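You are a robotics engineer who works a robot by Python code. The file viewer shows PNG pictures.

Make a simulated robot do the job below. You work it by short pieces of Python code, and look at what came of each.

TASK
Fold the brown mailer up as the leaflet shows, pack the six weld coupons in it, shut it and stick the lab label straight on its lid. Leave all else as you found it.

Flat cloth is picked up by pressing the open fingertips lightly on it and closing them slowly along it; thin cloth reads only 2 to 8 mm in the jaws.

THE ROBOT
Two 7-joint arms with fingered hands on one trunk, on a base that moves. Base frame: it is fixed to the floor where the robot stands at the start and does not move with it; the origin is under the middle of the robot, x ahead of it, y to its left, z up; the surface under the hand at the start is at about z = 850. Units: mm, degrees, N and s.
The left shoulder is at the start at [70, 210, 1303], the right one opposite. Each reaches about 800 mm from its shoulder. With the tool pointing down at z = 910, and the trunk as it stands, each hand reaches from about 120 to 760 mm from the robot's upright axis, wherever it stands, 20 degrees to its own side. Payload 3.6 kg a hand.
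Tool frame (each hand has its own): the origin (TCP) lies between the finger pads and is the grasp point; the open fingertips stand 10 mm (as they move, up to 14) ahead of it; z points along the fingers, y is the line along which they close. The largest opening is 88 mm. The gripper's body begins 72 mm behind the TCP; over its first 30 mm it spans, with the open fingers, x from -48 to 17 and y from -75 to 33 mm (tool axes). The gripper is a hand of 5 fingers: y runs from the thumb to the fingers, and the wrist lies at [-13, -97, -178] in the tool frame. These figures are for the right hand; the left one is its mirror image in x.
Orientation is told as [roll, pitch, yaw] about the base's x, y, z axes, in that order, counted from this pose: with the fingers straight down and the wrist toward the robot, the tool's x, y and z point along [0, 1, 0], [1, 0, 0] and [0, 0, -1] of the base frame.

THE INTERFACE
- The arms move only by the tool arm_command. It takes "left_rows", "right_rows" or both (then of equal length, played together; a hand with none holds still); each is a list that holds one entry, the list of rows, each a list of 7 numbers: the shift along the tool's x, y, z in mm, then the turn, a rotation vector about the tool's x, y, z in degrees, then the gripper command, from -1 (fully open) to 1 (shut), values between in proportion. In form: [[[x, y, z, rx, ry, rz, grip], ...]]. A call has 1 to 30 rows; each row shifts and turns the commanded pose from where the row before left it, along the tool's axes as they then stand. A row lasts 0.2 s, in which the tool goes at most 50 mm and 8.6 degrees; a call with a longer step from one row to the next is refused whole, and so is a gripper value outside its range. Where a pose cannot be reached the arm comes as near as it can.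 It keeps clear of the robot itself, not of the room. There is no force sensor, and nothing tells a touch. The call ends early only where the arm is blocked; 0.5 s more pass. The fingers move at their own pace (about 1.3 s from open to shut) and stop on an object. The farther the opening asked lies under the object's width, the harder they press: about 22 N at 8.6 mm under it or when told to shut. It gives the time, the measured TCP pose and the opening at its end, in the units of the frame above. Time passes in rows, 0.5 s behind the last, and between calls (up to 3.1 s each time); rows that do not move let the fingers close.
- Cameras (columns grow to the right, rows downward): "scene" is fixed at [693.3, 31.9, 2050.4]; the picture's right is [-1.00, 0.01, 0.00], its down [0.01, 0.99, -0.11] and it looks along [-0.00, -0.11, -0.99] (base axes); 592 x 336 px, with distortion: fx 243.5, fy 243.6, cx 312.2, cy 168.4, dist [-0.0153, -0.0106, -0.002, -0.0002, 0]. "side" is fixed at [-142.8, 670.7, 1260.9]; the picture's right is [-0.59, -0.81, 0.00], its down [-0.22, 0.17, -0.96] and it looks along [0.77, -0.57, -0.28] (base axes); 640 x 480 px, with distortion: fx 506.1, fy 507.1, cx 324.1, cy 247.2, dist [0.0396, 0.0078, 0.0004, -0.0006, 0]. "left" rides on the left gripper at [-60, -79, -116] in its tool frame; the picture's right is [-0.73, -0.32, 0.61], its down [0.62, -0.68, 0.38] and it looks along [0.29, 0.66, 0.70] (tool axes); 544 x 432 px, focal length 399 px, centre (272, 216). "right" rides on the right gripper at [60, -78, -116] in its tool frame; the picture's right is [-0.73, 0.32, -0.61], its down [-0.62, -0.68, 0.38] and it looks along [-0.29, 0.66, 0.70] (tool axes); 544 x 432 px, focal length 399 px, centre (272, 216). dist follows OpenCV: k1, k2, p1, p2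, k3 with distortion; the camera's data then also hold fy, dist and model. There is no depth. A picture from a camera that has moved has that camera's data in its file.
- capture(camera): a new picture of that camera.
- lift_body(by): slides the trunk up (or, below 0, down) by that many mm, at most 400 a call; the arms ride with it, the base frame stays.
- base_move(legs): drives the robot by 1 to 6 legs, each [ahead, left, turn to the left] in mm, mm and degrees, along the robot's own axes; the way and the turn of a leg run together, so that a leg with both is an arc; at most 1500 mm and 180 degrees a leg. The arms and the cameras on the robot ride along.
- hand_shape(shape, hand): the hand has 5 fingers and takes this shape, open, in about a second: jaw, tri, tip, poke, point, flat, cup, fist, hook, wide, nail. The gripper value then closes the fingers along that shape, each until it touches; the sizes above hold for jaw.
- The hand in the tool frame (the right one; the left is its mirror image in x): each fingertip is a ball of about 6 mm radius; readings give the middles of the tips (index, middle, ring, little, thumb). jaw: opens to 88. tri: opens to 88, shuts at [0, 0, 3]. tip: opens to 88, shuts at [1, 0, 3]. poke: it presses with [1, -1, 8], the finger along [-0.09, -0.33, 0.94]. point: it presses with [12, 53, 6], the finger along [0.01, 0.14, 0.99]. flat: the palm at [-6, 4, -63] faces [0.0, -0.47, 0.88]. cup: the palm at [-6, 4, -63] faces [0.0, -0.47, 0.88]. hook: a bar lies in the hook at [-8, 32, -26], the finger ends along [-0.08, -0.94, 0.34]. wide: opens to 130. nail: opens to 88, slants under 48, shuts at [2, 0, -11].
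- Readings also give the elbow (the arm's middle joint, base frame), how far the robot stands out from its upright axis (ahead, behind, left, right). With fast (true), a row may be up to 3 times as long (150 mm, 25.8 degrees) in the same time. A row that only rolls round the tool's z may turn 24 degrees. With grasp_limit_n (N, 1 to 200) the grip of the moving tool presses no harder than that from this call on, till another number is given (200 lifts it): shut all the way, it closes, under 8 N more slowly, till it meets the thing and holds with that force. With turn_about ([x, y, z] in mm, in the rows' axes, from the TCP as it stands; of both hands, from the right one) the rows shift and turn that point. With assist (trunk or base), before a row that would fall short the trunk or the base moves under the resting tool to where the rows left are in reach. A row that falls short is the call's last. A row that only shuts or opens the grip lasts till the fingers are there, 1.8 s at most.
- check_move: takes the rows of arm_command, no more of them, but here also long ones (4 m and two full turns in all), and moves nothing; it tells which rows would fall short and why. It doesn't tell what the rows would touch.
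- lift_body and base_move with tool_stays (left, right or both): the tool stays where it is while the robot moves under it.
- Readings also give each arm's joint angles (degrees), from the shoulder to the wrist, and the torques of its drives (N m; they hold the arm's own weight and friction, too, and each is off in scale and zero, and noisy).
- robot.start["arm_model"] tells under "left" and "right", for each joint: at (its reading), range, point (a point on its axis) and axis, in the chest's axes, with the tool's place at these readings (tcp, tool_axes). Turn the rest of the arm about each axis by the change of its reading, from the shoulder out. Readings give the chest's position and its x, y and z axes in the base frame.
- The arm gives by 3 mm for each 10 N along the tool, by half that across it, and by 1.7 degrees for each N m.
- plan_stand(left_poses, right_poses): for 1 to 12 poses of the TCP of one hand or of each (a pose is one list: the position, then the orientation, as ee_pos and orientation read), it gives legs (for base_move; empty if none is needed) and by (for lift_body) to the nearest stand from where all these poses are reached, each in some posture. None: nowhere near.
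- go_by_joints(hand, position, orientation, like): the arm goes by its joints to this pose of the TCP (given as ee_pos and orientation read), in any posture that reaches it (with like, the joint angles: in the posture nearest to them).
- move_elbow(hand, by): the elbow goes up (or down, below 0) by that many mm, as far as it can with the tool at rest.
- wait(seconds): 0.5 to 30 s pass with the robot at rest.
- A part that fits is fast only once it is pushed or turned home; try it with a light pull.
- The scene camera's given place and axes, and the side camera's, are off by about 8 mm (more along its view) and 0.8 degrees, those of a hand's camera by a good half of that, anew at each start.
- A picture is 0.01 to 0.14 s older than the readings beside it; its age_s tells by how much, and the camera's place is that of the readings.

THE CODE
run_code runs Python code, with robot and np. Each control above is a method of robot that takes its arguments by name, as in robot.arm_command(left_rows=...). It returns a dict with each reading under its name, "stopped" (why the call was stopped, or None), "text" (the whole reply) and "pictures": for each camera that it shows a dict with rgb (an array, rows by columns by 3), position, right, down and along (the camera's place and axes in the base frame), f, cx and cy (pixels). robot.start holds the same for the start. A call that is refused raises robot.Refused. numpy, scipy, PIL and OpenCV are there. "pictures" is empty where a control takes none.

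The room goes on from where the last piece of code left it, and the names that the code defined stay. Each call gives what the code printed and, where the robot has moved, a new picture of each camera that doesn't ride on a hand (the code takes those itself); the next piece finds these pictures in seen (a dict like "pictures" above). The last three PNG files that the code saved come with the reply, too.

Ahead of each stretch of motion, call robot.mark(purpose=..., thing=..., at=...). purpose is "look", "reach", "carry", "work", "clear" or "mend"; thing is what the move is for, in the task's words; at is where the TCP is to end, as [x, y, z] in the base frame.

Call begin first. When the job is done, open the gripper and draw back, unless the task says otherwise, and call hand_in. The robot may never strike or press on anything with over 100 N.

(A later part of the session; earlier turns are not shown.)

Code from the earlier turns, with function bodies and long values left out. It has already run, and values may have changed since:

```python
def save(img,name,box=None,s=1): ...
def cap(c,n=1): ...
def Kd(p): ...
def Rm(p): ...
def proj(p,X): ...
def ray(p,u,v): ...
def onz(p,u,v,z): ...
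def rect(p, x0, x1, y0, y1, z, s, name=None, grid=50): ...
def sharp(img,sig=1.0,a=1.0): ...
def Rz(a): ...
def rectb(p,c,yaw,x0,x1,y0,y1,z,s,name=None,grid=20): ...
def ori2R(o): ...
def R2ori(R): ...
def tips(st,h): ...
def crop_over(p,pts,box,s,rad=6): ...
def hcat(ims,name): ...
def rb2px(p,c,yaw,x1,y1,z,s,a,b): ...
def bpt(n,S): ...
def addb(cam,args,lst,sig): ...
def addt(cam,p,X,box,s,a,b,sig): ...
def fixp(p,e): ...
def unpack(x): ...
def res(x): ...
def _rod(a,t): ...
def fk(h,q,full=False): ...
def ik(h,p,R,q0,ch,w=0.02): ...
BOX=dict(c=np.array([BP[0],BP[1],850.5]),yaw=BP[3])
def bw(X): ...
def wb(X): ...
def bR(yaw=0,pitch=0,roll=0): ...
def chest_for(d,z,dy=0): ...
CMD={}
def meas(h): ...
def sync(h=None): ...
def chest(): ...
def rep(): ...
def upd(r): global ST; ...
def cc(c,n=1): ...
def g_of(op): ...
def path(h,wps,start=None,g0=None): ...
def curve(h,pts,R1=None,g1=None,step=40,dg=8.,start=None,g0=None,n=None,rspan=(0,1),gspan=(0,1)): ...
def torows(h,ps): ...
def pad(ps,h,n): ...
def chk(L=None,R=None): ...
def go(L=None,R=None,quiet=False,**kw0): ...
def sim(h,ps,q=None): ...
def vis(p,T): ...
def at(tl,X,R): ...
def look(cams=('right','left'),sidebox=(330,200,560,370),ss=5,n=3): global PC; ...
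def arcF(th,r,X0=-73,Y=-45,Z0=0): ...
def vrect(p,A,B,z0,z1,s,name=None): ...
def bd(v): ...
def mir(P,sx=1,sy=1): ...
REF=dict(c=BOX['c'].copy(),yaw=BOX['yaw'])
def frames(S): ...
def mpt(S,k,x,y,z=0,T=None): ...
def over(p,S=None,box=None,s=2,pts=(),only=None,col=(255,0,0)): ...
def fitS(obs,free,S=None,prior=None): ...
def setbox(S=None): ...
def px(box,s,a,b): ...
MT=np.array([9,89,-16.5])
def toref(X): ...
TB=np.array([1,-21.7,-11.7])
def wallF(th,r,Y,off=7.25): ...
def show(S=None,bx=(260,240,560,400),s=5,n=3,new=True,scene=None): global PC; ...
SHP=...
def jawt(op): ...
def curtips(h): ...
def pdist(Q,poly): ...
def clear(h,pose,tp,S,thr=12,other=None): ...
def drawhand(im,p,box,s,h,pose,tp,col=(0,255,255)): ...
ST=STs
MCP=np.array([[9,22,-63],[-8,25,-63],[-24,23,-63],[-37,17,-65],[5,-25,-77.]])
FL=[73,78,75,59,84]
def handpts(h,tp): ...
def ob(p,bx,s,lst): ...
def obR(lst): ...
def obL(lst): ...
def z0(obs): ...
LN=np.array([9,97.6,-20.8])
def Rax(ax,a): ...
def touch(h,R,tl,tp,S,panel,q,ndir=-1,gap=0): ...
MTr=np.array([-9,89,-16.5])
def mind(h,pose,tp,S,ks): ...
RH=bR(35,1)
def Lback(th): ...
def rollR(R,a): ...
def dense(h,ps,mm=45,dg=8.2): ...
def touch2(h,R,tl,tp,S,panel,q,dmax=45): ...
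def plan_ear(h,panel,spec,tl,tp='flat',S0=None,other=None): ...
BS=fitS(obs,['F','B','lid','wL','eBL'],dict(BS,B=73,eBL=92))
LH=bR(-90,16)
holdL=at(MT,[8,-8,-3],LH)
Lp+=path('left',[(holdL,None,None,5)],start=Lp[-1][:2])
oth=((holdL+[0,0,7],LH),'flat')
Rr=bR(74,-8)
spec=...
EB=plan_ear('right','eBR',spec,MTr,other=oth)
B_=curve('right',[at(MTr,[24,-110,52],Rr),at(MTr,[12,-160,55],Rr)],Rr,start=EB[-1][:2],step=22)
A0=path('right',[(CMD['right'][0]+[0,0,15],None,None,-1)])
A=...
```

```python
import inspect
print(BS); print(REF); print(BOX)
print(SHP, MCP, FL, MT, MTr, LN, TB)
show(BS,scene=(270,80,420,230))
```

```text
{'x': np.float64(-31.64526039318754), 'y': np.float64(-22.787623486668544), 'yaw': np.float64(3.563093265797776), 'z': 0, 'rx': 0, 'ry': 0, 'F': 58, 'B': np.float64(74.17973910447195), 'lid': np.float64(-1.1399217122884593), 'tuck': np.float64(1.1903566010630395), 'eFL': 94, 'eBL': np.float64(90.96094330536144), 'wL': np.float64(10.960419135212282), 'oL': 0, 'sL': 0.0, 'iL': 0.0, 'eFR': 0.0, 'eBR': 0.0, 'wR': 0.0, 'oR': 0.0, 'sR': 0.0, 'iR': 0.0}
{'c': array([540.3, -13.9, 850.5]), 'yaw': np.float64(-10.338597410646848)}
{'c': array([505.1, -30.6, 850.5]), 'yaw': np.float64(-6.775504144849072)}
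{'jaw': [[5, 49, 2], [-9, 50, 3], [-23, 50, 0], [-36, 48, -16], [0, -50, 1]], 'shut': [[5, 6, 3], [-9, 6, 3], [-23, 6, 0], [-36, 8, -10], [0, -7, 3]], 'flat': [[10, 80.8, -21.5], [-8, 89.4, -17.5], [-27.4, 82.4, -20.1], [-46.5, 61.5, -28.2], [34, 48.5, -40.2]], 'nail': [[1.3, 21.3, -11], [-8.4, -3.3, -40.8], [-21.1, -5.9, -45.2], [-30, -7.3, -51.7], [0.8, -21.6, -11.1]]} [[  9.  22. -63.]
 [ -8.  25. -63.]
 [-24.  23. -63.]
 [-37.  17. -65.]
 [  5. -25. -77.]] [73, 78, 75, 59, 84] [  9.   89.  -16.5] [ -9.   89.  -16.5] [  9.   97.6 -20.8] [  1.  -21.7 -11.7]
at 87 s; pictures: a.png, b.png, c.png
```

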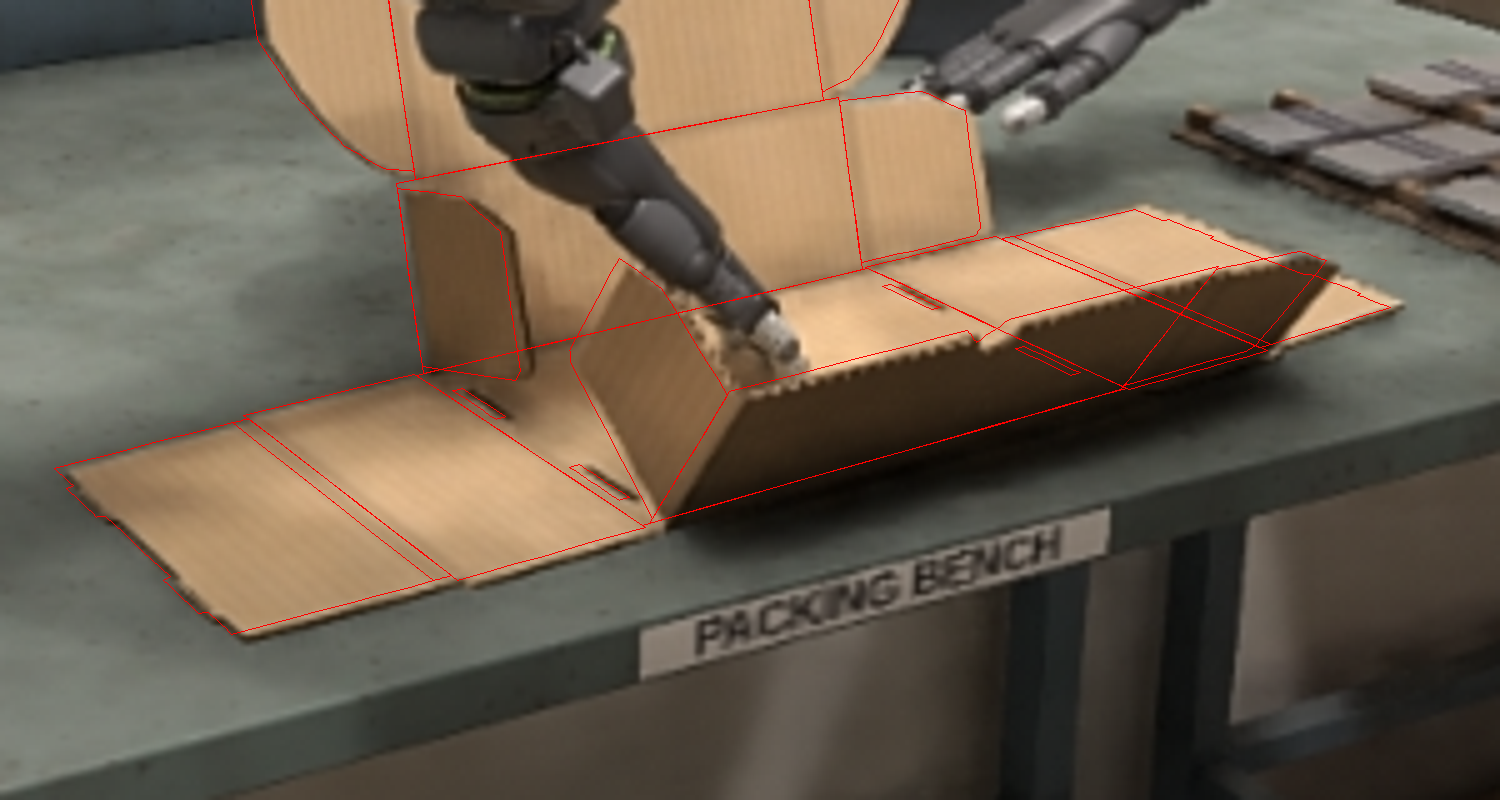

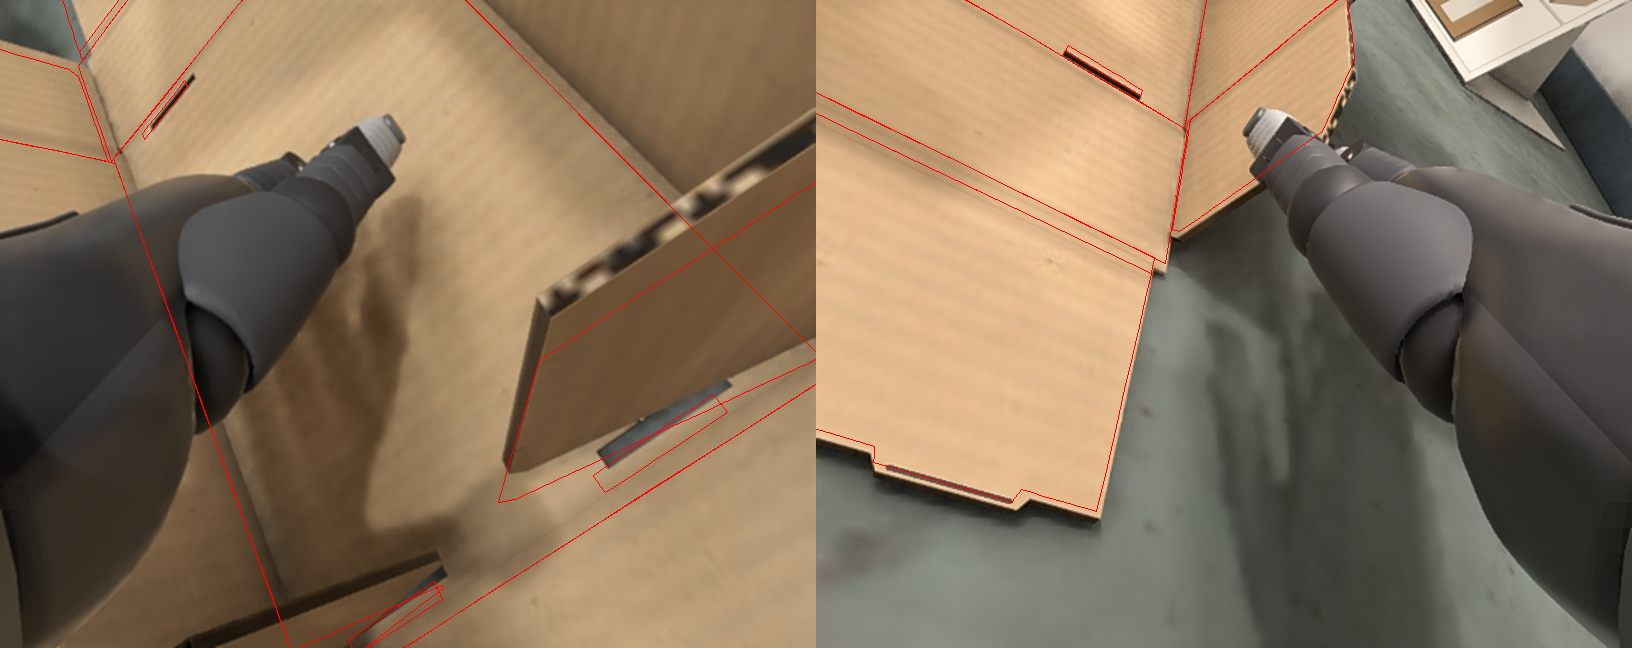

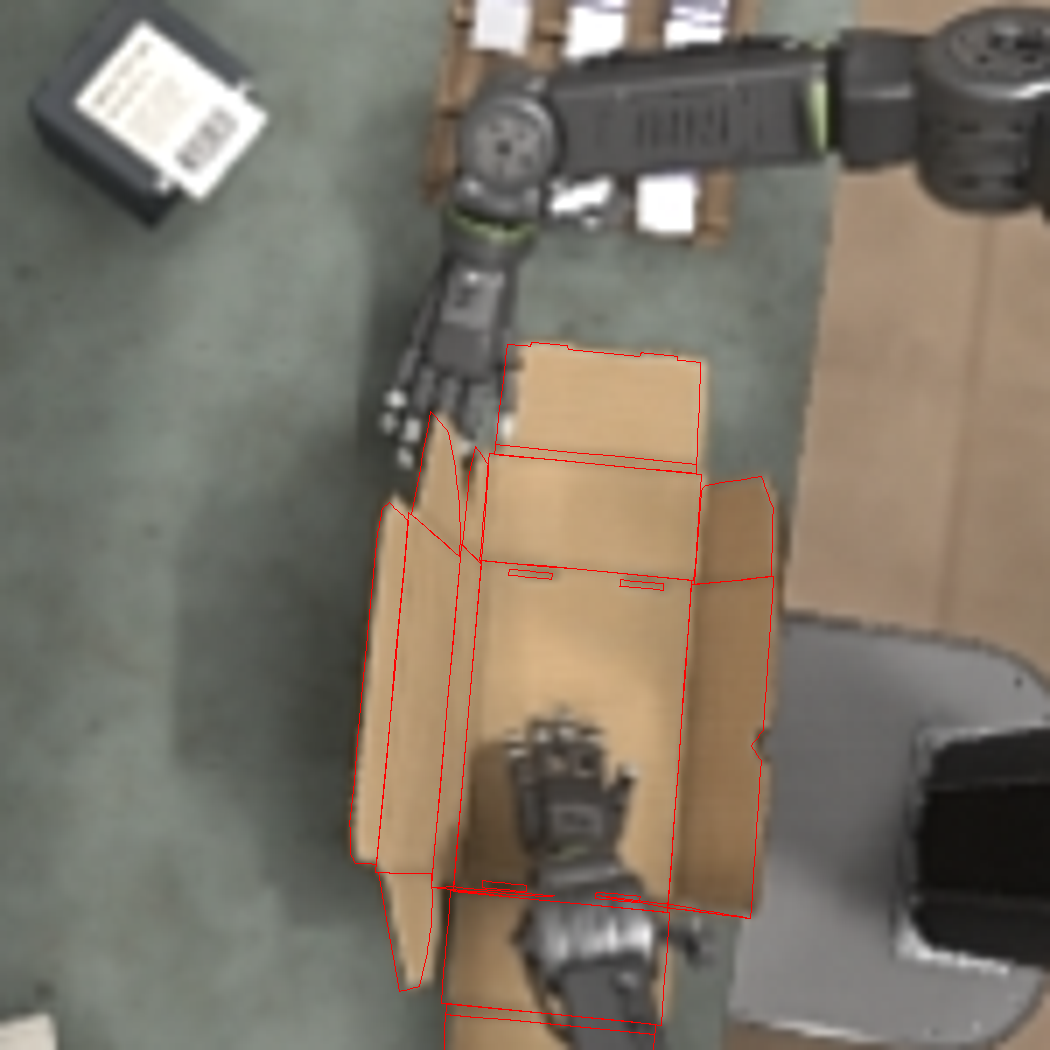

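```python
BS['x']-=2.3; BS['y']-=3; BS['F']=56; setbox()
oth=(meas('left'),curtips('left'))
spec=[(-3,79,-8,8,44,50),(12,82,-9,8,43,47),(27,84,-10,6,42,45),(43,84,-10,4,42,45),(60,82,-10,2,42,47),(78,77,-10,0,42,53),(95,71,-9,0,42,56),(110,66,-8,0,42,57),(123,63,-8,0,42,58),(133,60,-8,0,42,58)]
EB=plan_ear('right','eBR',spec,MTr,other=oth)
print(wb(CMD['right'][0]+CMD['right'][1]@MTr))
Rr=dense('right',EB[1:]); chk(R=Rr)
S2=dict(BS); S2['eBR']=92
specF=[(-8,78,-8,8,50,48),(10,80,-8,8,49,46),(28,84,-8,12,47,45),(46,88,-7,18,46,47),(64,92,-6,25,45,52),(82,96,-4,32,44,56),(98,100,-2,38,44,57),(112,104,0,44,44,58),(123,108,2,48,44,58),(132,111,3,50,44,58)]
EF=plan_ear('right','eFR',specF,MTr,S0=S2,other=oth)
show(BS,new=False)
```

```text
-3 index1 37.0 h 59 r 73 [ 125.6 -163.    32.8] [ 41.  38. -52.  54. 106. -70. -85.] 0.1 eBR:index1 -0,index2 2,index0 4
12 index1 28.0 h 54 r 70 [ 104.2 -166.8   37.8] [ 41.  41. -54.  57. 110. -71. -88.] 0.1 eBR:index1 -0,index2 -0
27 index2 22.0 h 42 r 60 [  86.2 -165.1   41.9] [ 39.  44. -56.  62. 112. -69. -90.] 0.0 eBR:index2 -0,index1 2
43 index2 17.5 h 41 r 64 [  69.7 -159.8   46.5] [ 37.  48. -57.  70. 113. -65. -89.] 0.0 eBR:index2 -0,index1 6
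60 index2 12.0 h 41 r 68 [  53.6 -148.9   51.1] [ 34.  53. -57.  79. 113. -59. -86.] 0.1 eBR:index2 -0,middle2 4
78 middle2 7.5 h 43 r 54 [  38.6 -133.4   55.4] [ 29.  57. -57.  90. 110. -48. -79.] 0.1 eBR:middle2 -0,index2 1
95 middle2 7.5 h 43 r 57 [  32.6 -117.6   57. ] [ 27.  60. -59.  99. 102. -39. -66.] 0.2 eBR:middle2 -0,index2 5
110 middle2 7.0 h 43 r 58 [  33.1 -102.1   56.9] [ 27.  61. -61. 105.  91. -34. -51.] 0.2 eBR:middle2 -0
123 middle2 7.0 h 43 r 59 [ 36.5 -89.3  56. ] [ 26.  60. -61. 107.  82. -32. -41.] 0.2 eBR:middle2 -0,ring2 5
133 middle2 7.0 h 43 r 59 [ 41.5 -80.6  54.5] [ 25.  58. -61. 108.  74. -31. -32.] 0.2 eBR:middle2 -0,ring2 3
[ 128.  -160.1   32.8]
9 rows: every row is in reach
right fingertips at the last pose, as now bent (base frame): [[513.0, -116.0, 910.0], [533.0, -120.0, 906.0], [544.0, -138.0, 909.0], [547.0, -164.0, 917.0], [472.0, -131.0, 924.0]]
-8 ring1 32.0 h 58 r 76 [-135.3 -158.1   21.2] [  6.  77. -59. 110. 120. -32. -89.] 0.5 eFR:ring1 -0,ring2 2,little2 3
10 ring1 23.5 h 52 r 72 [-115.5 -164.4   33.4] [  9.  76. -58. 108. 119. -38. -87.] 0.0 eFR:ring1 -0,ring2 -0
28 ring2 15.0 h 45 r 71 [ -95.2 -161.8   44.6] [ 16.  73. -57. 104. 117. -48. -81.] 0.1 eFR:ring2 -0,ring1 -0
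46 ring2 9.0 h 34 r 63 [ -78.4 -154.1   54.8] [ 23.  69. -58. 101. 114. -57. -73.] 0.1 eFR:ring2 -0,middle2 1,ring1 3
64 middle2 7.5 h 46 r 52 [ -64.6 -144.5   62.9] [ 30.  65. -61.  98. 113. -66. -66.] 0.1 eFR:middle2 -0,ring2 3
82 middle2 7.5 h 45 r 56 [ -55.  -130.2   68.2] [ 38.  60. -66.  95. 112. -71. -58.] 0.1 eFR:middle2 -0,index2 7
98 middle2 7.5 h 45 r 58 [ -52.4 -114.5   69.9] [ 45.  57. -73.  94. 112. -75. -52.] 0.1 eFR:middle2 -0,index2 6
112 middle2 7.5 h 45 r 59 [ -53.2 -100.2   69.4] [ 52.  54. -80.  92. 114. -77. -47.] 0.1 eFR:middle2 -0,index2 5
123 middle2 7.0 h 45 r 59 [-56.6 -89.3  67.1] [ 58.  50. -88.  91. 115. -77. -44.] 0.1 eFR:middle2 -0,index2 4
132 middle2 7.0 h 45 r 59 [-60.5 -81.4  64.4] [ 62.  48. -94.  90. 117. -76. -44.] 0.1 eFR:middle2 -0,index2 4
at 87 s; pictures: scene, side, a.png, b.png
```

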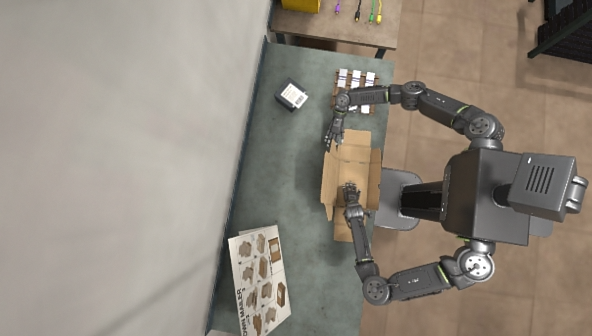

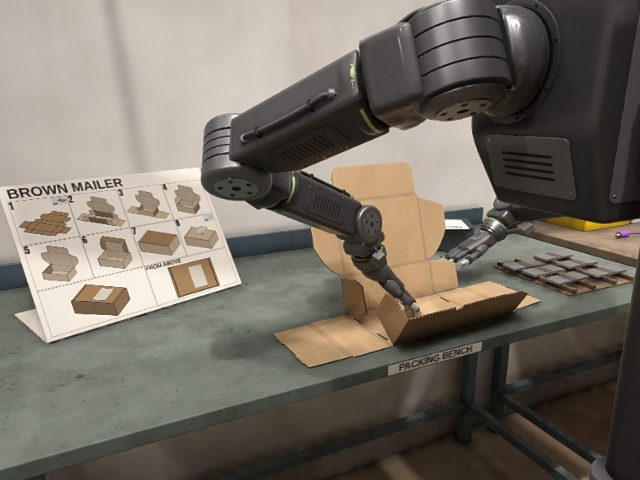

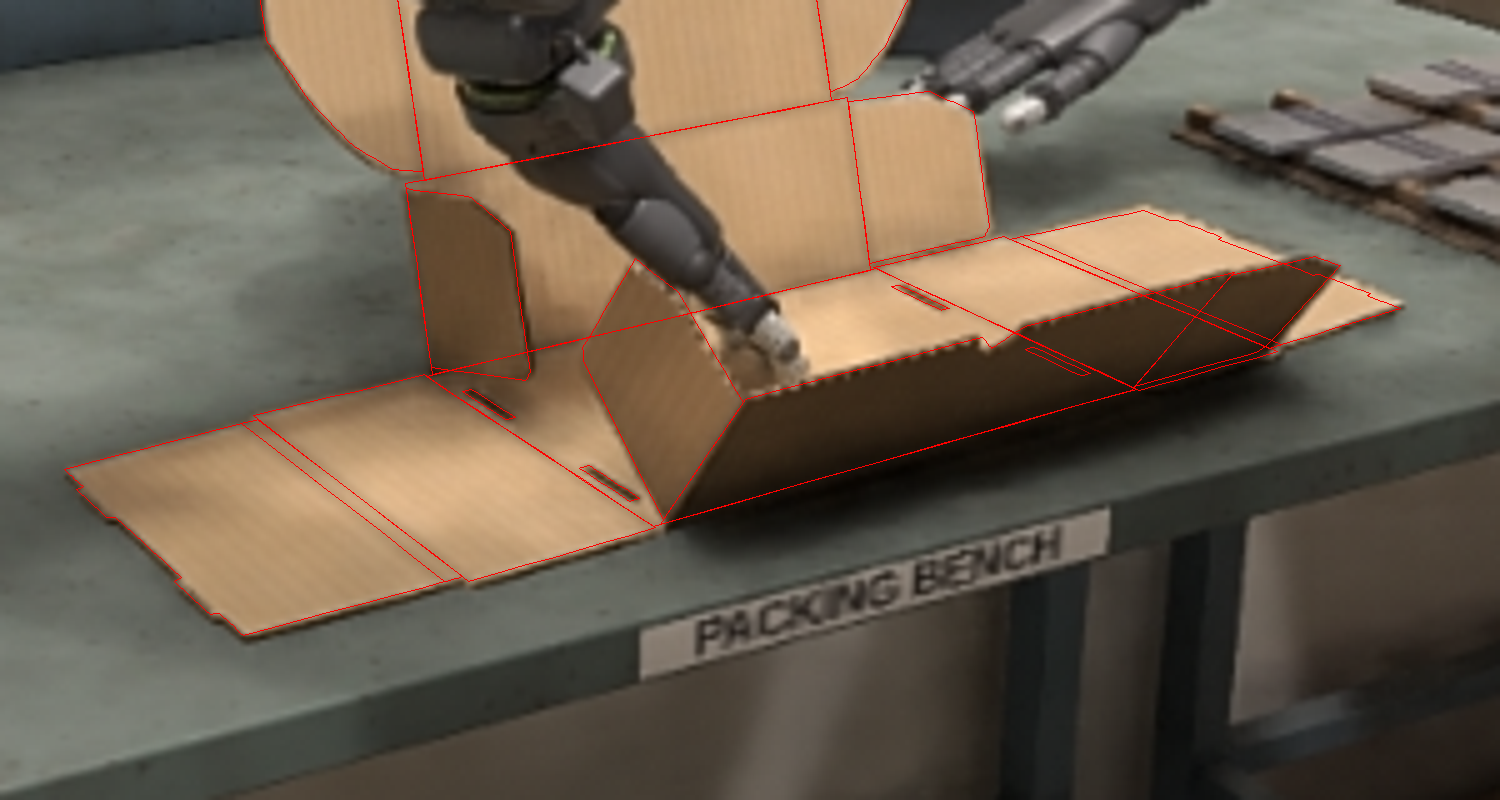

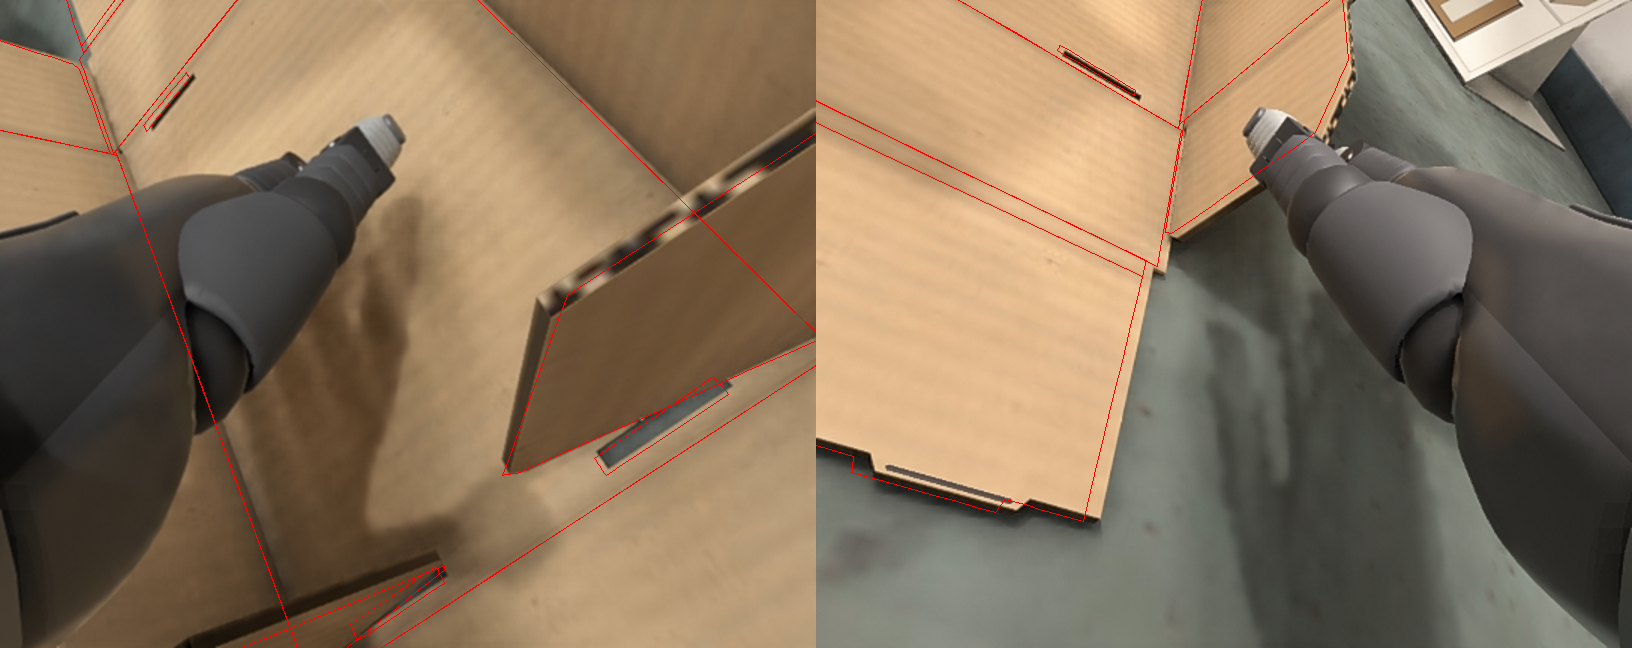

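```python
Rmid=rollR(bR(76,-8),4)
B_=path('right',[(at(MTr,(24,-110,52),rollR(bR(66,-8),0)),rollR(bR(66,-8),0),-1,35),(at(MTr,(5,-160,52),Rmid),Rmid,-1,45)],start=Rr[-1][:2])
r=chk(R=Rr+[Rr[-1]]+B_)
if 'every row' in r['text']:
    robot.mark(purpose='work',thing='right back ear of the mailer',at=list(Rr[-1][0]))
    if go(R=Rr+[Rr[-1]]):
        robot.mark(purpose='clear',thing='right back ear of the mailer',at=list(B_[-1][0]))
        go(R=B_)
    BS['eBR']=92
    show(BS,scene=(270,80,420,230))
```

```text
14 rows: every row is in reach
right fingertips at the last pose, as now bent (base frame): [[467.0, -196.0, 909.0], [487.0, -195.0, 904.0], [502.0, -209.0, 905.0], [512.0, -234.0, 912.0], [432.0, -221.0, 924.0]]
left box [ 2.7 82.4  9.8] ori [  0.5  14.1 -89.7] open 0.0 err [ 1.3 -2.6  4.1] [-1.9 -0.5  0.1] q [  68.   36. -108.  101.   70.  -43.  -16.]
right box [  -8.8 -154.9   26.7] ori [ 0.3 -8.  59.9] open 80.4 err [ 0.3 -4.5  0.9] [ 0.1  0.3 -0.1] q [ 19.  56. -52. 108.  73. -36. -34.]
t 90.2 stopped None
left box [ 2.6 81.7 11.5] ori [  0.5  14.1 -89.7] open 0.0 err [ 1.1 -3.3  5.8] [-1.9 -0.5  0.1] q [  68.   36. -107.  101.   70.  -43.  -16.]
right box [ -30.3 -242.6   25.4] ori [ 4.  -8.3 74.2] open 80.4 err [-2.1 -2.7  1.4] [0.4 0.1 0.1] q [ 18.  62. -47.  96. 108. -51. -76.]
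t 91.9 stopped None
at 92 s; pictures: scene, side, a.png, b.png, c.png
```

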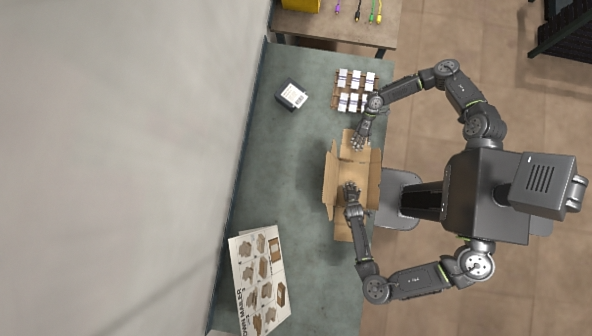

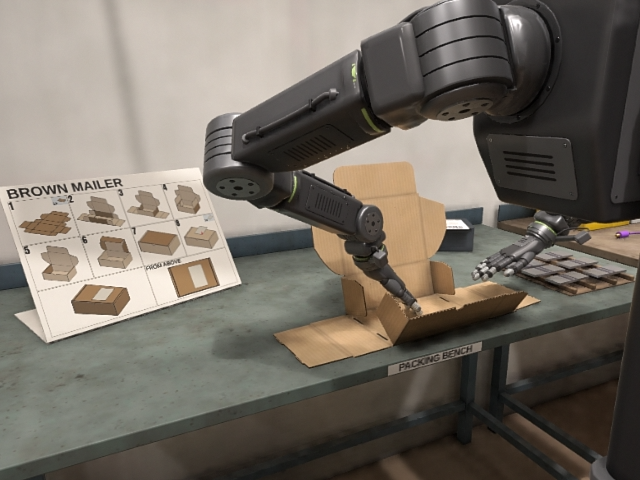

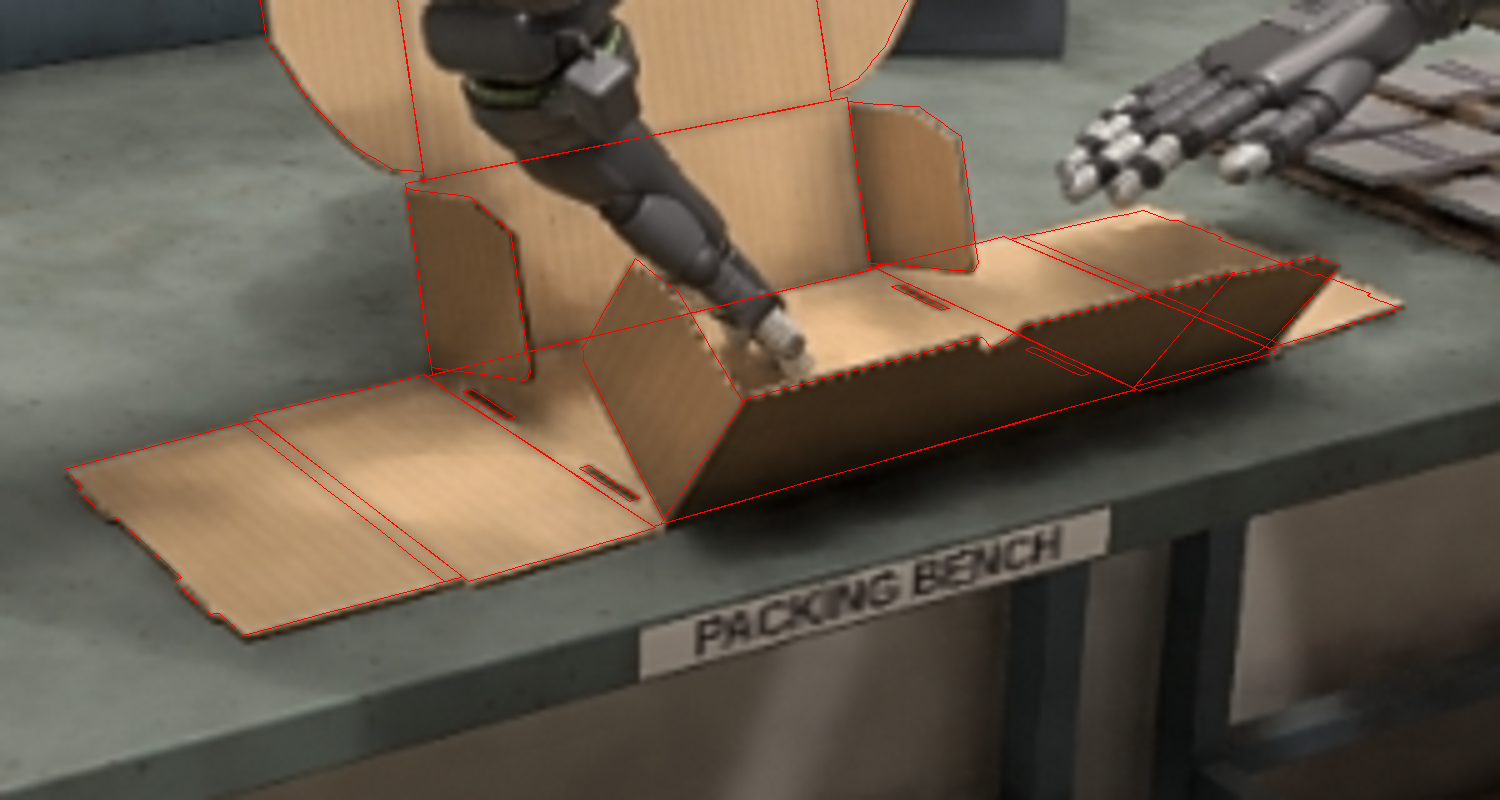

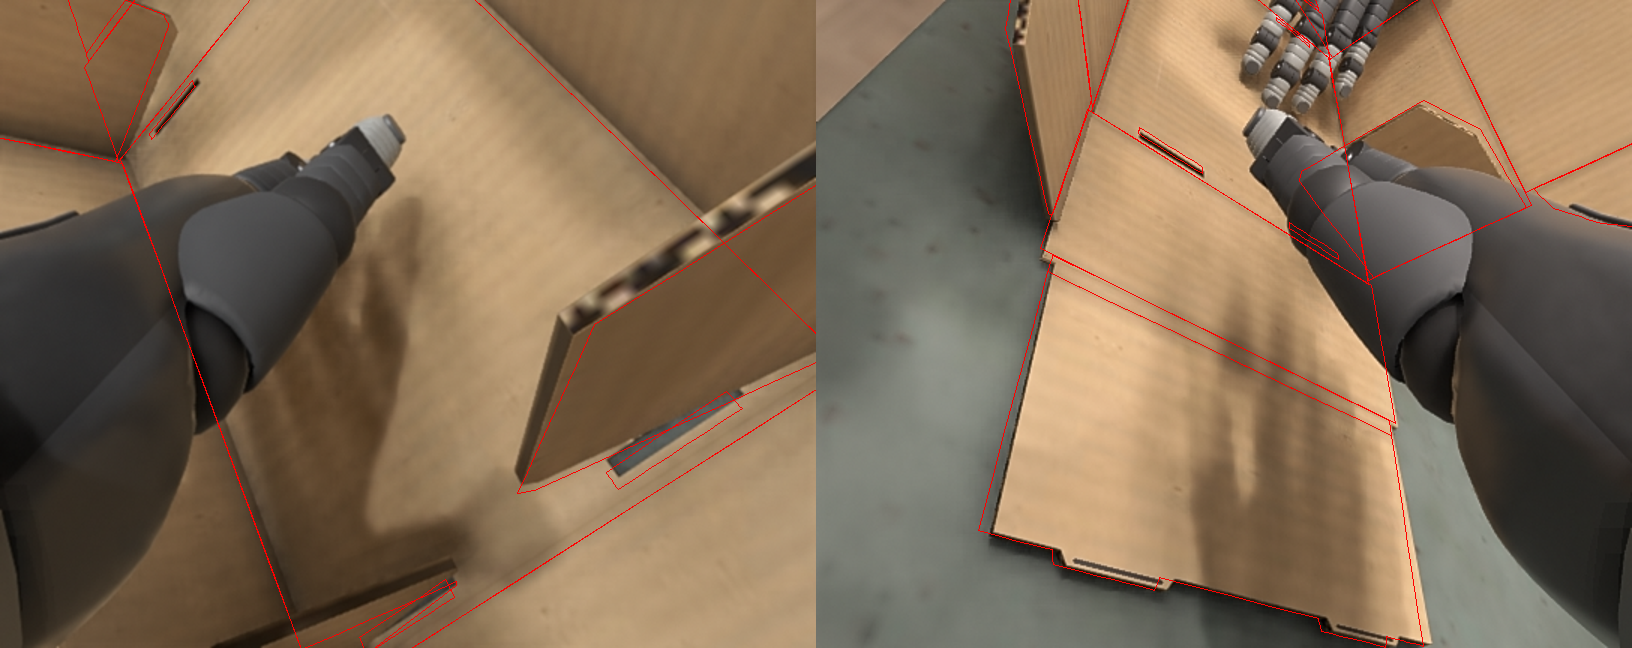

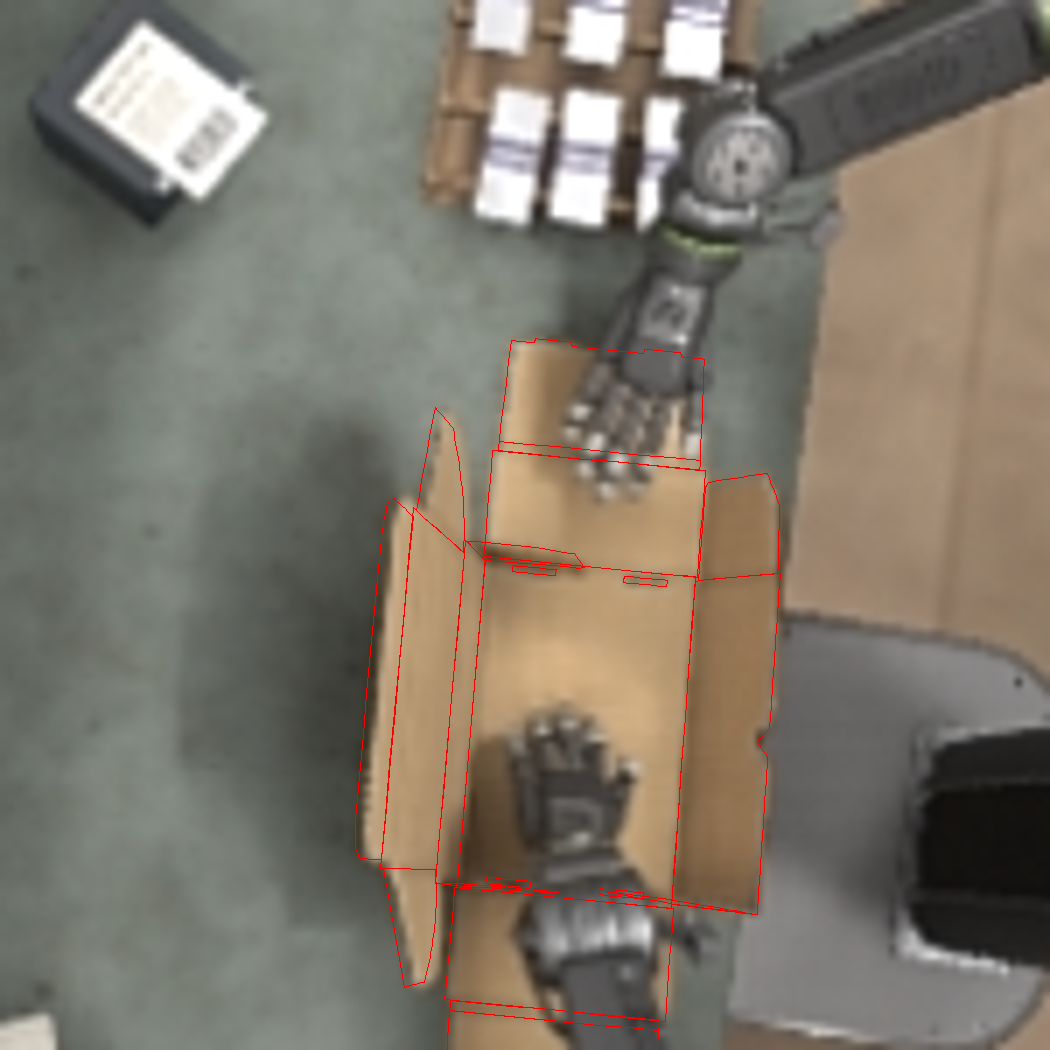

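```python
oth=(meas('left'),curtips('left'))
R0=EF[0][1]
A_=curve('right',[at(MTr,(-25,-225,55),R0),at(MTr,(-150,-250,35),R0),EF[0][0]],R1=R0,step=35)
for p,R,g in A_: print(wb(p+R@MTr).round(),clear('right',(p,R),'flat',BS,14,oth))
Rr=path('right',[(p,R,g,45,8.2) for p,R,g in EF[1:]],start=EF[0][:2])
r=chk(R=A_+Rr)
```

```text
[ -16. -188.   52.] 
[ -44. -207.   49.] 
[ -77. -217.   44.] 
[-110. -215.   37.] 
[-133. -192.   28.] 
[-135. -158.   21.] eFR:little2 8,ring1 10,ring2 11
15 rows: every row is in reach
right fingertips at the last pose, as now bent (base frame): [[420.0, -113.0, 934.0], [433.0, -108.0, 918.0], [447.0, -120.0, 908.0], [465.0, -141.0, 908.0], [411.0, -139.0, 970.0]]
at 92 s; pictures: scene, side
```

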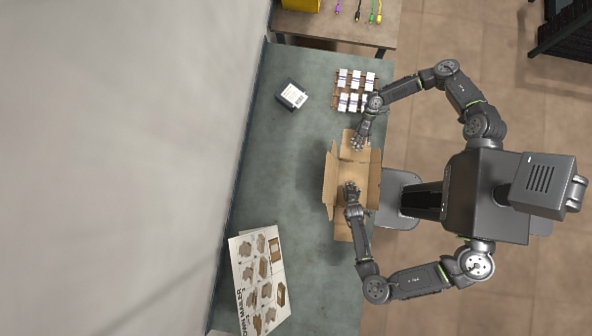

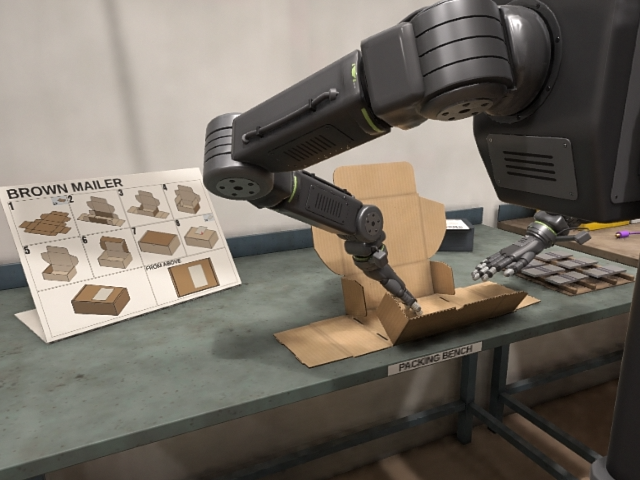

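```python
R1=rollR(bR(100,-2),38); R2=rollR(bR(85,-4),22)
B_=path('right',[(at(MTr,(-58,-112,76),R1),R1,-1,35),(at(MTr,(-62,-142,100),R2),R2,-1,45)],start=Rr[-1][:2])
S2=dict(BS); S2['eFR']=91
for p,R,g in B_: print(wb(p+R@MTr).round(),clear('right',(p,R),'flat',S2,14,oth))
r=chk(R=A_+Rr+[Rr[-1]]+B_)
if 'every row' in r['text']:
    robot.mark(purpose='reach',thing='right front ear of the mailer',at=list(A_[-1][0]))
    if go(R=A_):
        robot.mark(purpose='work',thing='right front ear of the mailer',at=list(Rr[-1][0]))
        if go(R=Rr+[Rr[-1]]):
            robot.mark(purpose='clear',thing='right front ear of the mailer',at=list(B_[-1][0]))
            go(R=B_)
    BS['eFR']=91
    show(BS,scene=(270,80,420,230))
```

```text
[-61. -79.  66.] eFR:middle0 -0,middle1 -0,little2 1
[-62. -79.  67.] eFR:middle0 3,middle1 3,little2 8
[-63. -81.  68.] eFR:middle1 6,middle0 6,index1 8 | eBR:little0 8,palm 10 | wR:wrist -8
[-64. -84.  70.] eFR:index1 7,middle1 7,index2 8 | eBR:little0 3,palm 4,little1 14 | wR:wrist -28
[-64. -89.  71.] lid:wrist 12 | eFR:index2 4,index1 5,middle1 6 | eBR:little0 2,palm 2,ring0 14 | wR:wrist -41
[-63. -95.  73.] lid:wrist -4 | tuck:wrist 6 | eFR:index2 -2,index1 2,middle1 4 | eBR:palm 2,little0 3,ring0 12 | wR:wrist -39,palm 13
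[ -61. -103.   75.] lid:wrist -18,palm 10 | tuck:wrist -4 | eFR:index2 -4,middle1 -1,middle2 -1 | eBR:palm 4,little0 5,ring0 12 | wR:wrist -37,palm 7
[ -58. -112.   76.] lid:wrist -29,palm 3 | tuck:wrist -7 | eFR:middle2 -7,middle1 -4,index2 4 | eBR:palm 6,little0 7,ring0 11 | wR:wrist -37,palm 3,cam 5
[ -59. -121.   84.] lid:wrist -4 | tuck:wrist 3 | eFR:ring2 -4,middle2 0,middle1 4 | eBR:little0 9,little1 11,palm 12 | wR:wrist -38,palm 9,cam 13
[ -61. -131.   92.] eFR:ring2 -1,middle2 11,ring1 11 | wR:wrist -32
[ -62. -142.  100.] eFR:ring2 11 | wR:wrist -6
27 rows: right hand would fall short: row 21, 22, 23, 24 (row 21: joint 3, 6 at its end (1 is at the shoulder); short by 10.0 mm and 6.0 degrees; no clear posture reaches the last pose from here; it does with the base 100.0 mm ahead and 0.0 to the left; it does with the tool turned by [-9.0, -10.0, 6.0] degrees about the base axes; with assist the robot looks for a place from which the rows are in reach)
right fingertips at the last pose, as now bent (base frame): [[419.0, -187.0, 963.0], [423.0, -168.0, 954.0], [441.0, -160.0, 947.0], [468.0, -158.0, 947.0], [436.0, -223.0, 986.0]]
at 92 s; pictures: scene, side
```

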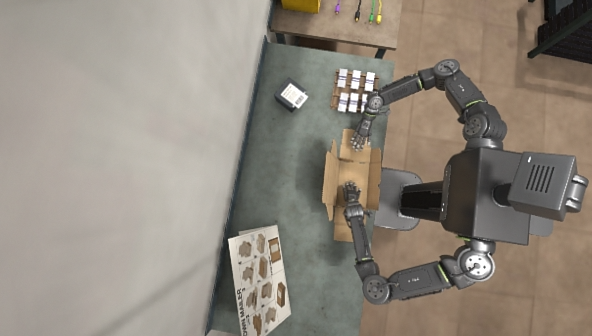

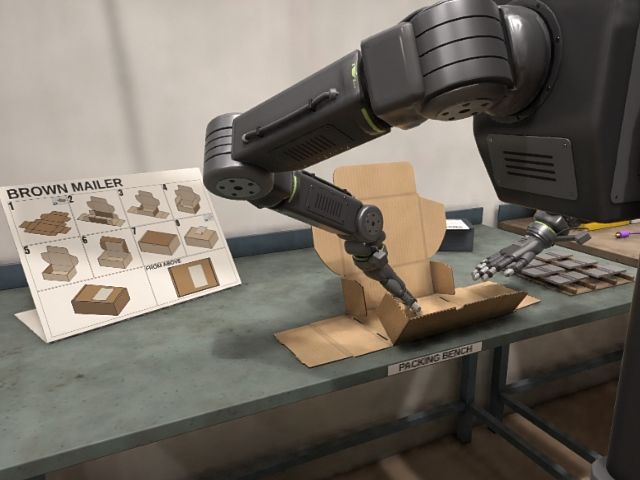

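```python
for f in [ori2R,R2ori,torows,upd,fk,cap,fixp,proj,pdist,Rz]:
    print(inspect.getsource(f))
import dis, types
used=set()
def names(co):
    s=set(i.argval for i in dis.get_instructions(co) if i.opname in('LOAD_GLOBAL','LOAD_NAME'))
    for c in co.co_consts:
        if isinstance(c,types.CodeType): s|=names(c)
    return s
for k,v in list(globals().items()):
    if isinstance(v,types.FunctionType): used|=names(v.__code__)
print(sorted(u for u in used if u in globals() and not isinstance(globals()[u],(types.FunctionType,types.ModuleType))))
```

```text
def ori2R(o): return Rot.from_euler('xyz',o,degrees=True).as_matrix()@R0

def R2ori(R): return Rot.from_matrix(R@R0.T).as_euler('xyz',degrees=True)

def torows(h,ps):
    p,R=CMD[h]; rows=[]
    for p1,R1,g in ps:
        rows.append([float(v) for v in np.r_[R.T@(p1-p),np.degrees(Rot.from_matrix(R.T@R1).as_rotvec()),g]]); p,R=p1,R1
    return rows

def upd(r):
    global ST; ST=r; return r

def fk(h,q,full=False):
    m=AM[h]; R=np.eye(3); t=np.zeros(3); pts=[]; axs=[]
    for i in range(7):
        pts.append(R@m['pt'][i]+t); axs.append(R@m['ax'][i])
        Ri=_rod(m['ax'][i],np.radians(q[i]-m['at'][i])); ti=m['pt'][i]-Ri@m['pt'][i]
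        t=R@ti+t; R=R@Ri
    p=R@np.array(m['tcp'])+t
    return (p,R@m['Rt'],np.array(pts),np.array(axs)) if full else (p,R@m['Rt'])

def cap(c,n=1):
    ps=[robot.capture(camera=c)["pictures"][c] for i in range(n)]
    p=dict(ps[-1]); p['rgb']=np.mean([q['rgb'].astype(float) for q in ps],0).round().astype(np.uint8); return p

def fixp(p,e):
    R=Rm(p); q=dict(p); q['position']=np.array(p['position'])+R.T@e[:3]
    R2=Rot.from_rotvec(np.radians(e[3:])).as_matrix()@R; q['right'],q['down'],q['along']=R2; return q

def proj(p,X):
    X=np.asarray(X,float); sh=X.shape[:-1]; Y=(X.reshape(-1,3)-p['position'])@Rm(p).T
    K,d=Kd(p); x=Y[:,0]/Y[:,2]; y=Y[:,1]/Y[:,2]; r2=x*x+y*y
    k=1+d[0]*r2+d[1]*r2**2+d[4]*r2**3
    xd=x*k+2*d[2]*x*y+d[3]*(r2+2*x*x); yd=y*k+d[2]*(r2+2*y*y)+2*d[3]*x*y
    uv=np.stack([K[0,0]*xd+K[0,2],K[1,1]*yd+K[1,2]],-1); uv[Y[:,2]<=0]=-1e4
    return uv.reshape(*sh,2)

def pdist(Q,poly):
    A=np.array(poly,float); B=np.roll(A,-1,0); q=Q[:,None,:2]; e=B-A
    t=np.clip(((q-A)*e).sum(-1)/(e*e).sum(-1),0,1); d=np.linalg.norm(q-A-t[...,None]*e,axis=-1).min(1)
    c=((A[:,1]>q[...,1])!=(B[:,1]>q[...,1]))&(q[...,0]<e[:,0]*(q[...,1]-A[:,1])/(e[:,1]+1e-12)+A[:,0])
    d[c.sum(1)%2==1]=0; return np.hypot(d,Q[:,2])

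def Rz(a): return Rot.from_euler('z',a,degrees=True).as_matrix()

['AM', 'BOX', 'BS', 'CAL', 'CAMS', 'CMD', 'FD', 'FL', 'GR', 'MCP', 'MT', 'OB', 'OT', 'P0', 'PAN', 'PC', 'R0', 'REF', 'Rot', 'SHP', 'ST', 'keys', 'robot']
at 92 s; pictures: none, as the robot has not moved
```

```python
R0=np.array([[0,1,0],[1,0,0],[0,0,-1.]]).T
rep()
oth=(meas('left'),curtips('left'))
Ra=rollR(bR(100,-2),38); Rb=rollR(bR(85,-4),22)
B_=path('right',[(at(MTr,(-58,-118,74),Ra),Ra,-1,40),(at(MTr,(-64,-146,104),Rb),Rb,-1,45)],start=Rr[-1][:2])
S2=dict(BS); S2['eFR']=91
for p,R,g in A_+Rr: print(wb(p+R@MTr).round(),R2ori(R).round(),clear('right',(p,R),'flat',S2,8,oth))
print()
for p,R,g in B_: print(wb(p+R@MTr).round(),clear('right',(p,R),'flat',S2,14,oth))
r=chk(R=A_+Rr+[Rr[-1]]+B_)
```

```text
left box [ 2.6 81.7 11.5] ori [  0.5  14.1 -89.7] open 0.0 err [ 1.1 -3.3  5.8] [-1.9 -0.5  0.1] q [  68.   36. -107.  101.   70.  -43.  -16.]
right box [ -30.3 -242.6   25.4] ori [ 4.  -8.3 74.2] open 80.4 err [-2.1 -2.7  1.4] [0.4 0.1 0.1] q [ 18.  62. -47.  96. 108. -51. -76.]
t 91.9 stopped None
[ -16. -188.   52.] [ 4. -8. 67.] 
[ -44. -207.   49.] [ 5. -8. 67.] 
[ -77. -217.   44.] [ 6. -8. 67.] 
[-110. -215.   37.] [ 6. -8. 67.] 
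[-133. -192.   28.] [ 7. -8. 67.] 
[-135. -158.   21.] [ 8. -8. 67.] 
[-115. -164.   33.] [ 8. -8. 69.] 
[ -95. -162.   45.] [11. -7. 72.] 
[ -78. -154.   55.] [17. -6. 73.] 
[ -65. -145.   63.] [23. -4. 74.] 
[ -55. -130.   68.] [29. -0. 75.] 
[ -52. -114.   70.] [34.  3. 76.] eFR:middle2 -7,index2 -1,ring2 2
[ -53. -100.   69.] [38.  7. 78.] eFR:middle1 -8,middle2 -8,ring2 -7
[-57. -89.  67.] [41. 10. 80.] eFR:middle1 -8,ring1 -1,ring2 -0
[-60. -81.  64.] [42. 11. 83.] eFR:little2 -5,middle0 -5,middle1 -5

[-59. -99.  69.] eFR:middle1 -8,middle2 -8,ring2 -7
[ -58. -118.   74.] eFR:middle2 -4,index2 2,ring2 6
[ -60. -127.   84.] eFR:middle2 5,index2 13
[ -62. -136.   94.] 
[ -64. -146.  104.] 
21 rows: every row is in reach
right fingertips at the last pose, as now bent (base frame): [[402.0, -175.0, 967.0], [422.0, -173.0, 958.0], [436.0, -187.0, 953.0], [448.0, -211.0, 956.0], [374.0, -202.0, 991.0]]
at 92 s; pictures: scene, side
```

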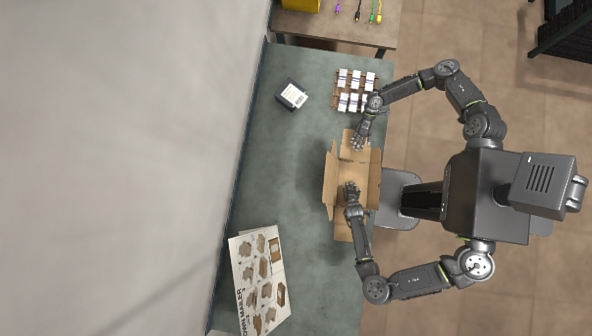

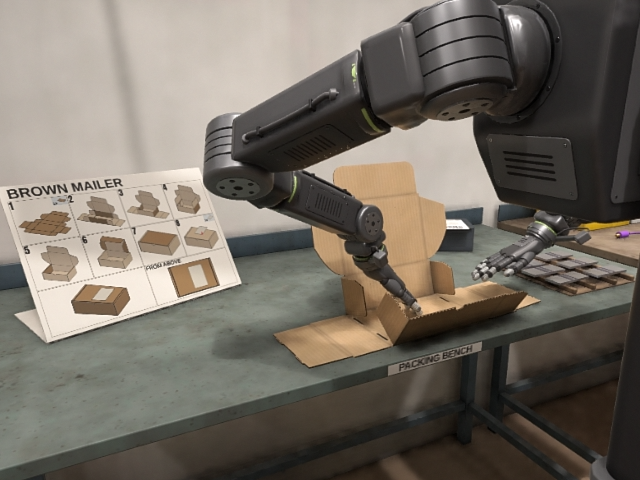

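```python
robot.mark(purpose='reach',thing='right front ear of the mailer',at=list(A_[-1][0]))
if go(R=A_):
    robot.mark(purpose='work',thing='right front ear of the mailer',at=list(Rr[-1][0]))
    if go(R=Rr+[Rr[-1]]):
        robot.mark(purpose='clear',thing='right front ear of the mailer',at=list(B_[-1][0]))
        go(R=B_)
BS['eFR']=91
show(BS,scene=(270,80,420,230))
```

```text
left box [ 2.8 79.3 10.8] ori [  0.5  14.  -89.8] open 0.0 err [ 1.3 -5.7  5.1] [-2.  -0.5  0. ] q [  67.   36. -108.  101.   70.  -42.  -16.]
right box [-172.3 -240.8   -5.3] ori [ 7.6 -8.  74.4] open 80.4 err [-3.  -2.9  0.5] [ 0.2 -0.   0.2] q [ -4.  76. -48. 110. 117. -34. -88.]
t 93.6 stopped None
left box [ 2.7 79.5 10.7] ori [  0.5  14.  -89.7] open 0.0 err [ 1.2 -5.5  5. ] [-2.  -0.5  0.1] q [  67.   36. -108.  101.   70.  -42.  -16.]
right box [ -79.7 -173.2   78. ] ori [42.2 10.9 89.5] open 80.4 err [-0.6 -3.5  2.3] [ 0.4  0.3 -0. ] q [ 54.  48. -83.  91. 112. -81. -42.]
t 96.3 stopped None
left box [ 2.7 79.6 10.7] ori [  0.5  14.  -89.7] open 0.0 err [ 1.2 -5.4  5. ] [-2.  -0.5  0.1] q [  68.   36. -107.  101.   70.  -42.  -16.]
right box [-101.4 -230.7   89.2] ori [20.  -2.2 74.8] open 80.4 err [-0.7 -3.   1.1] [-0.   0.  -0.1] q [ 48.  76. -80. 111. 117. -53. -60.]
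t 97.9 stopped None
at 98 s; pictures: scene, side, a.png, b.png, c.png
```

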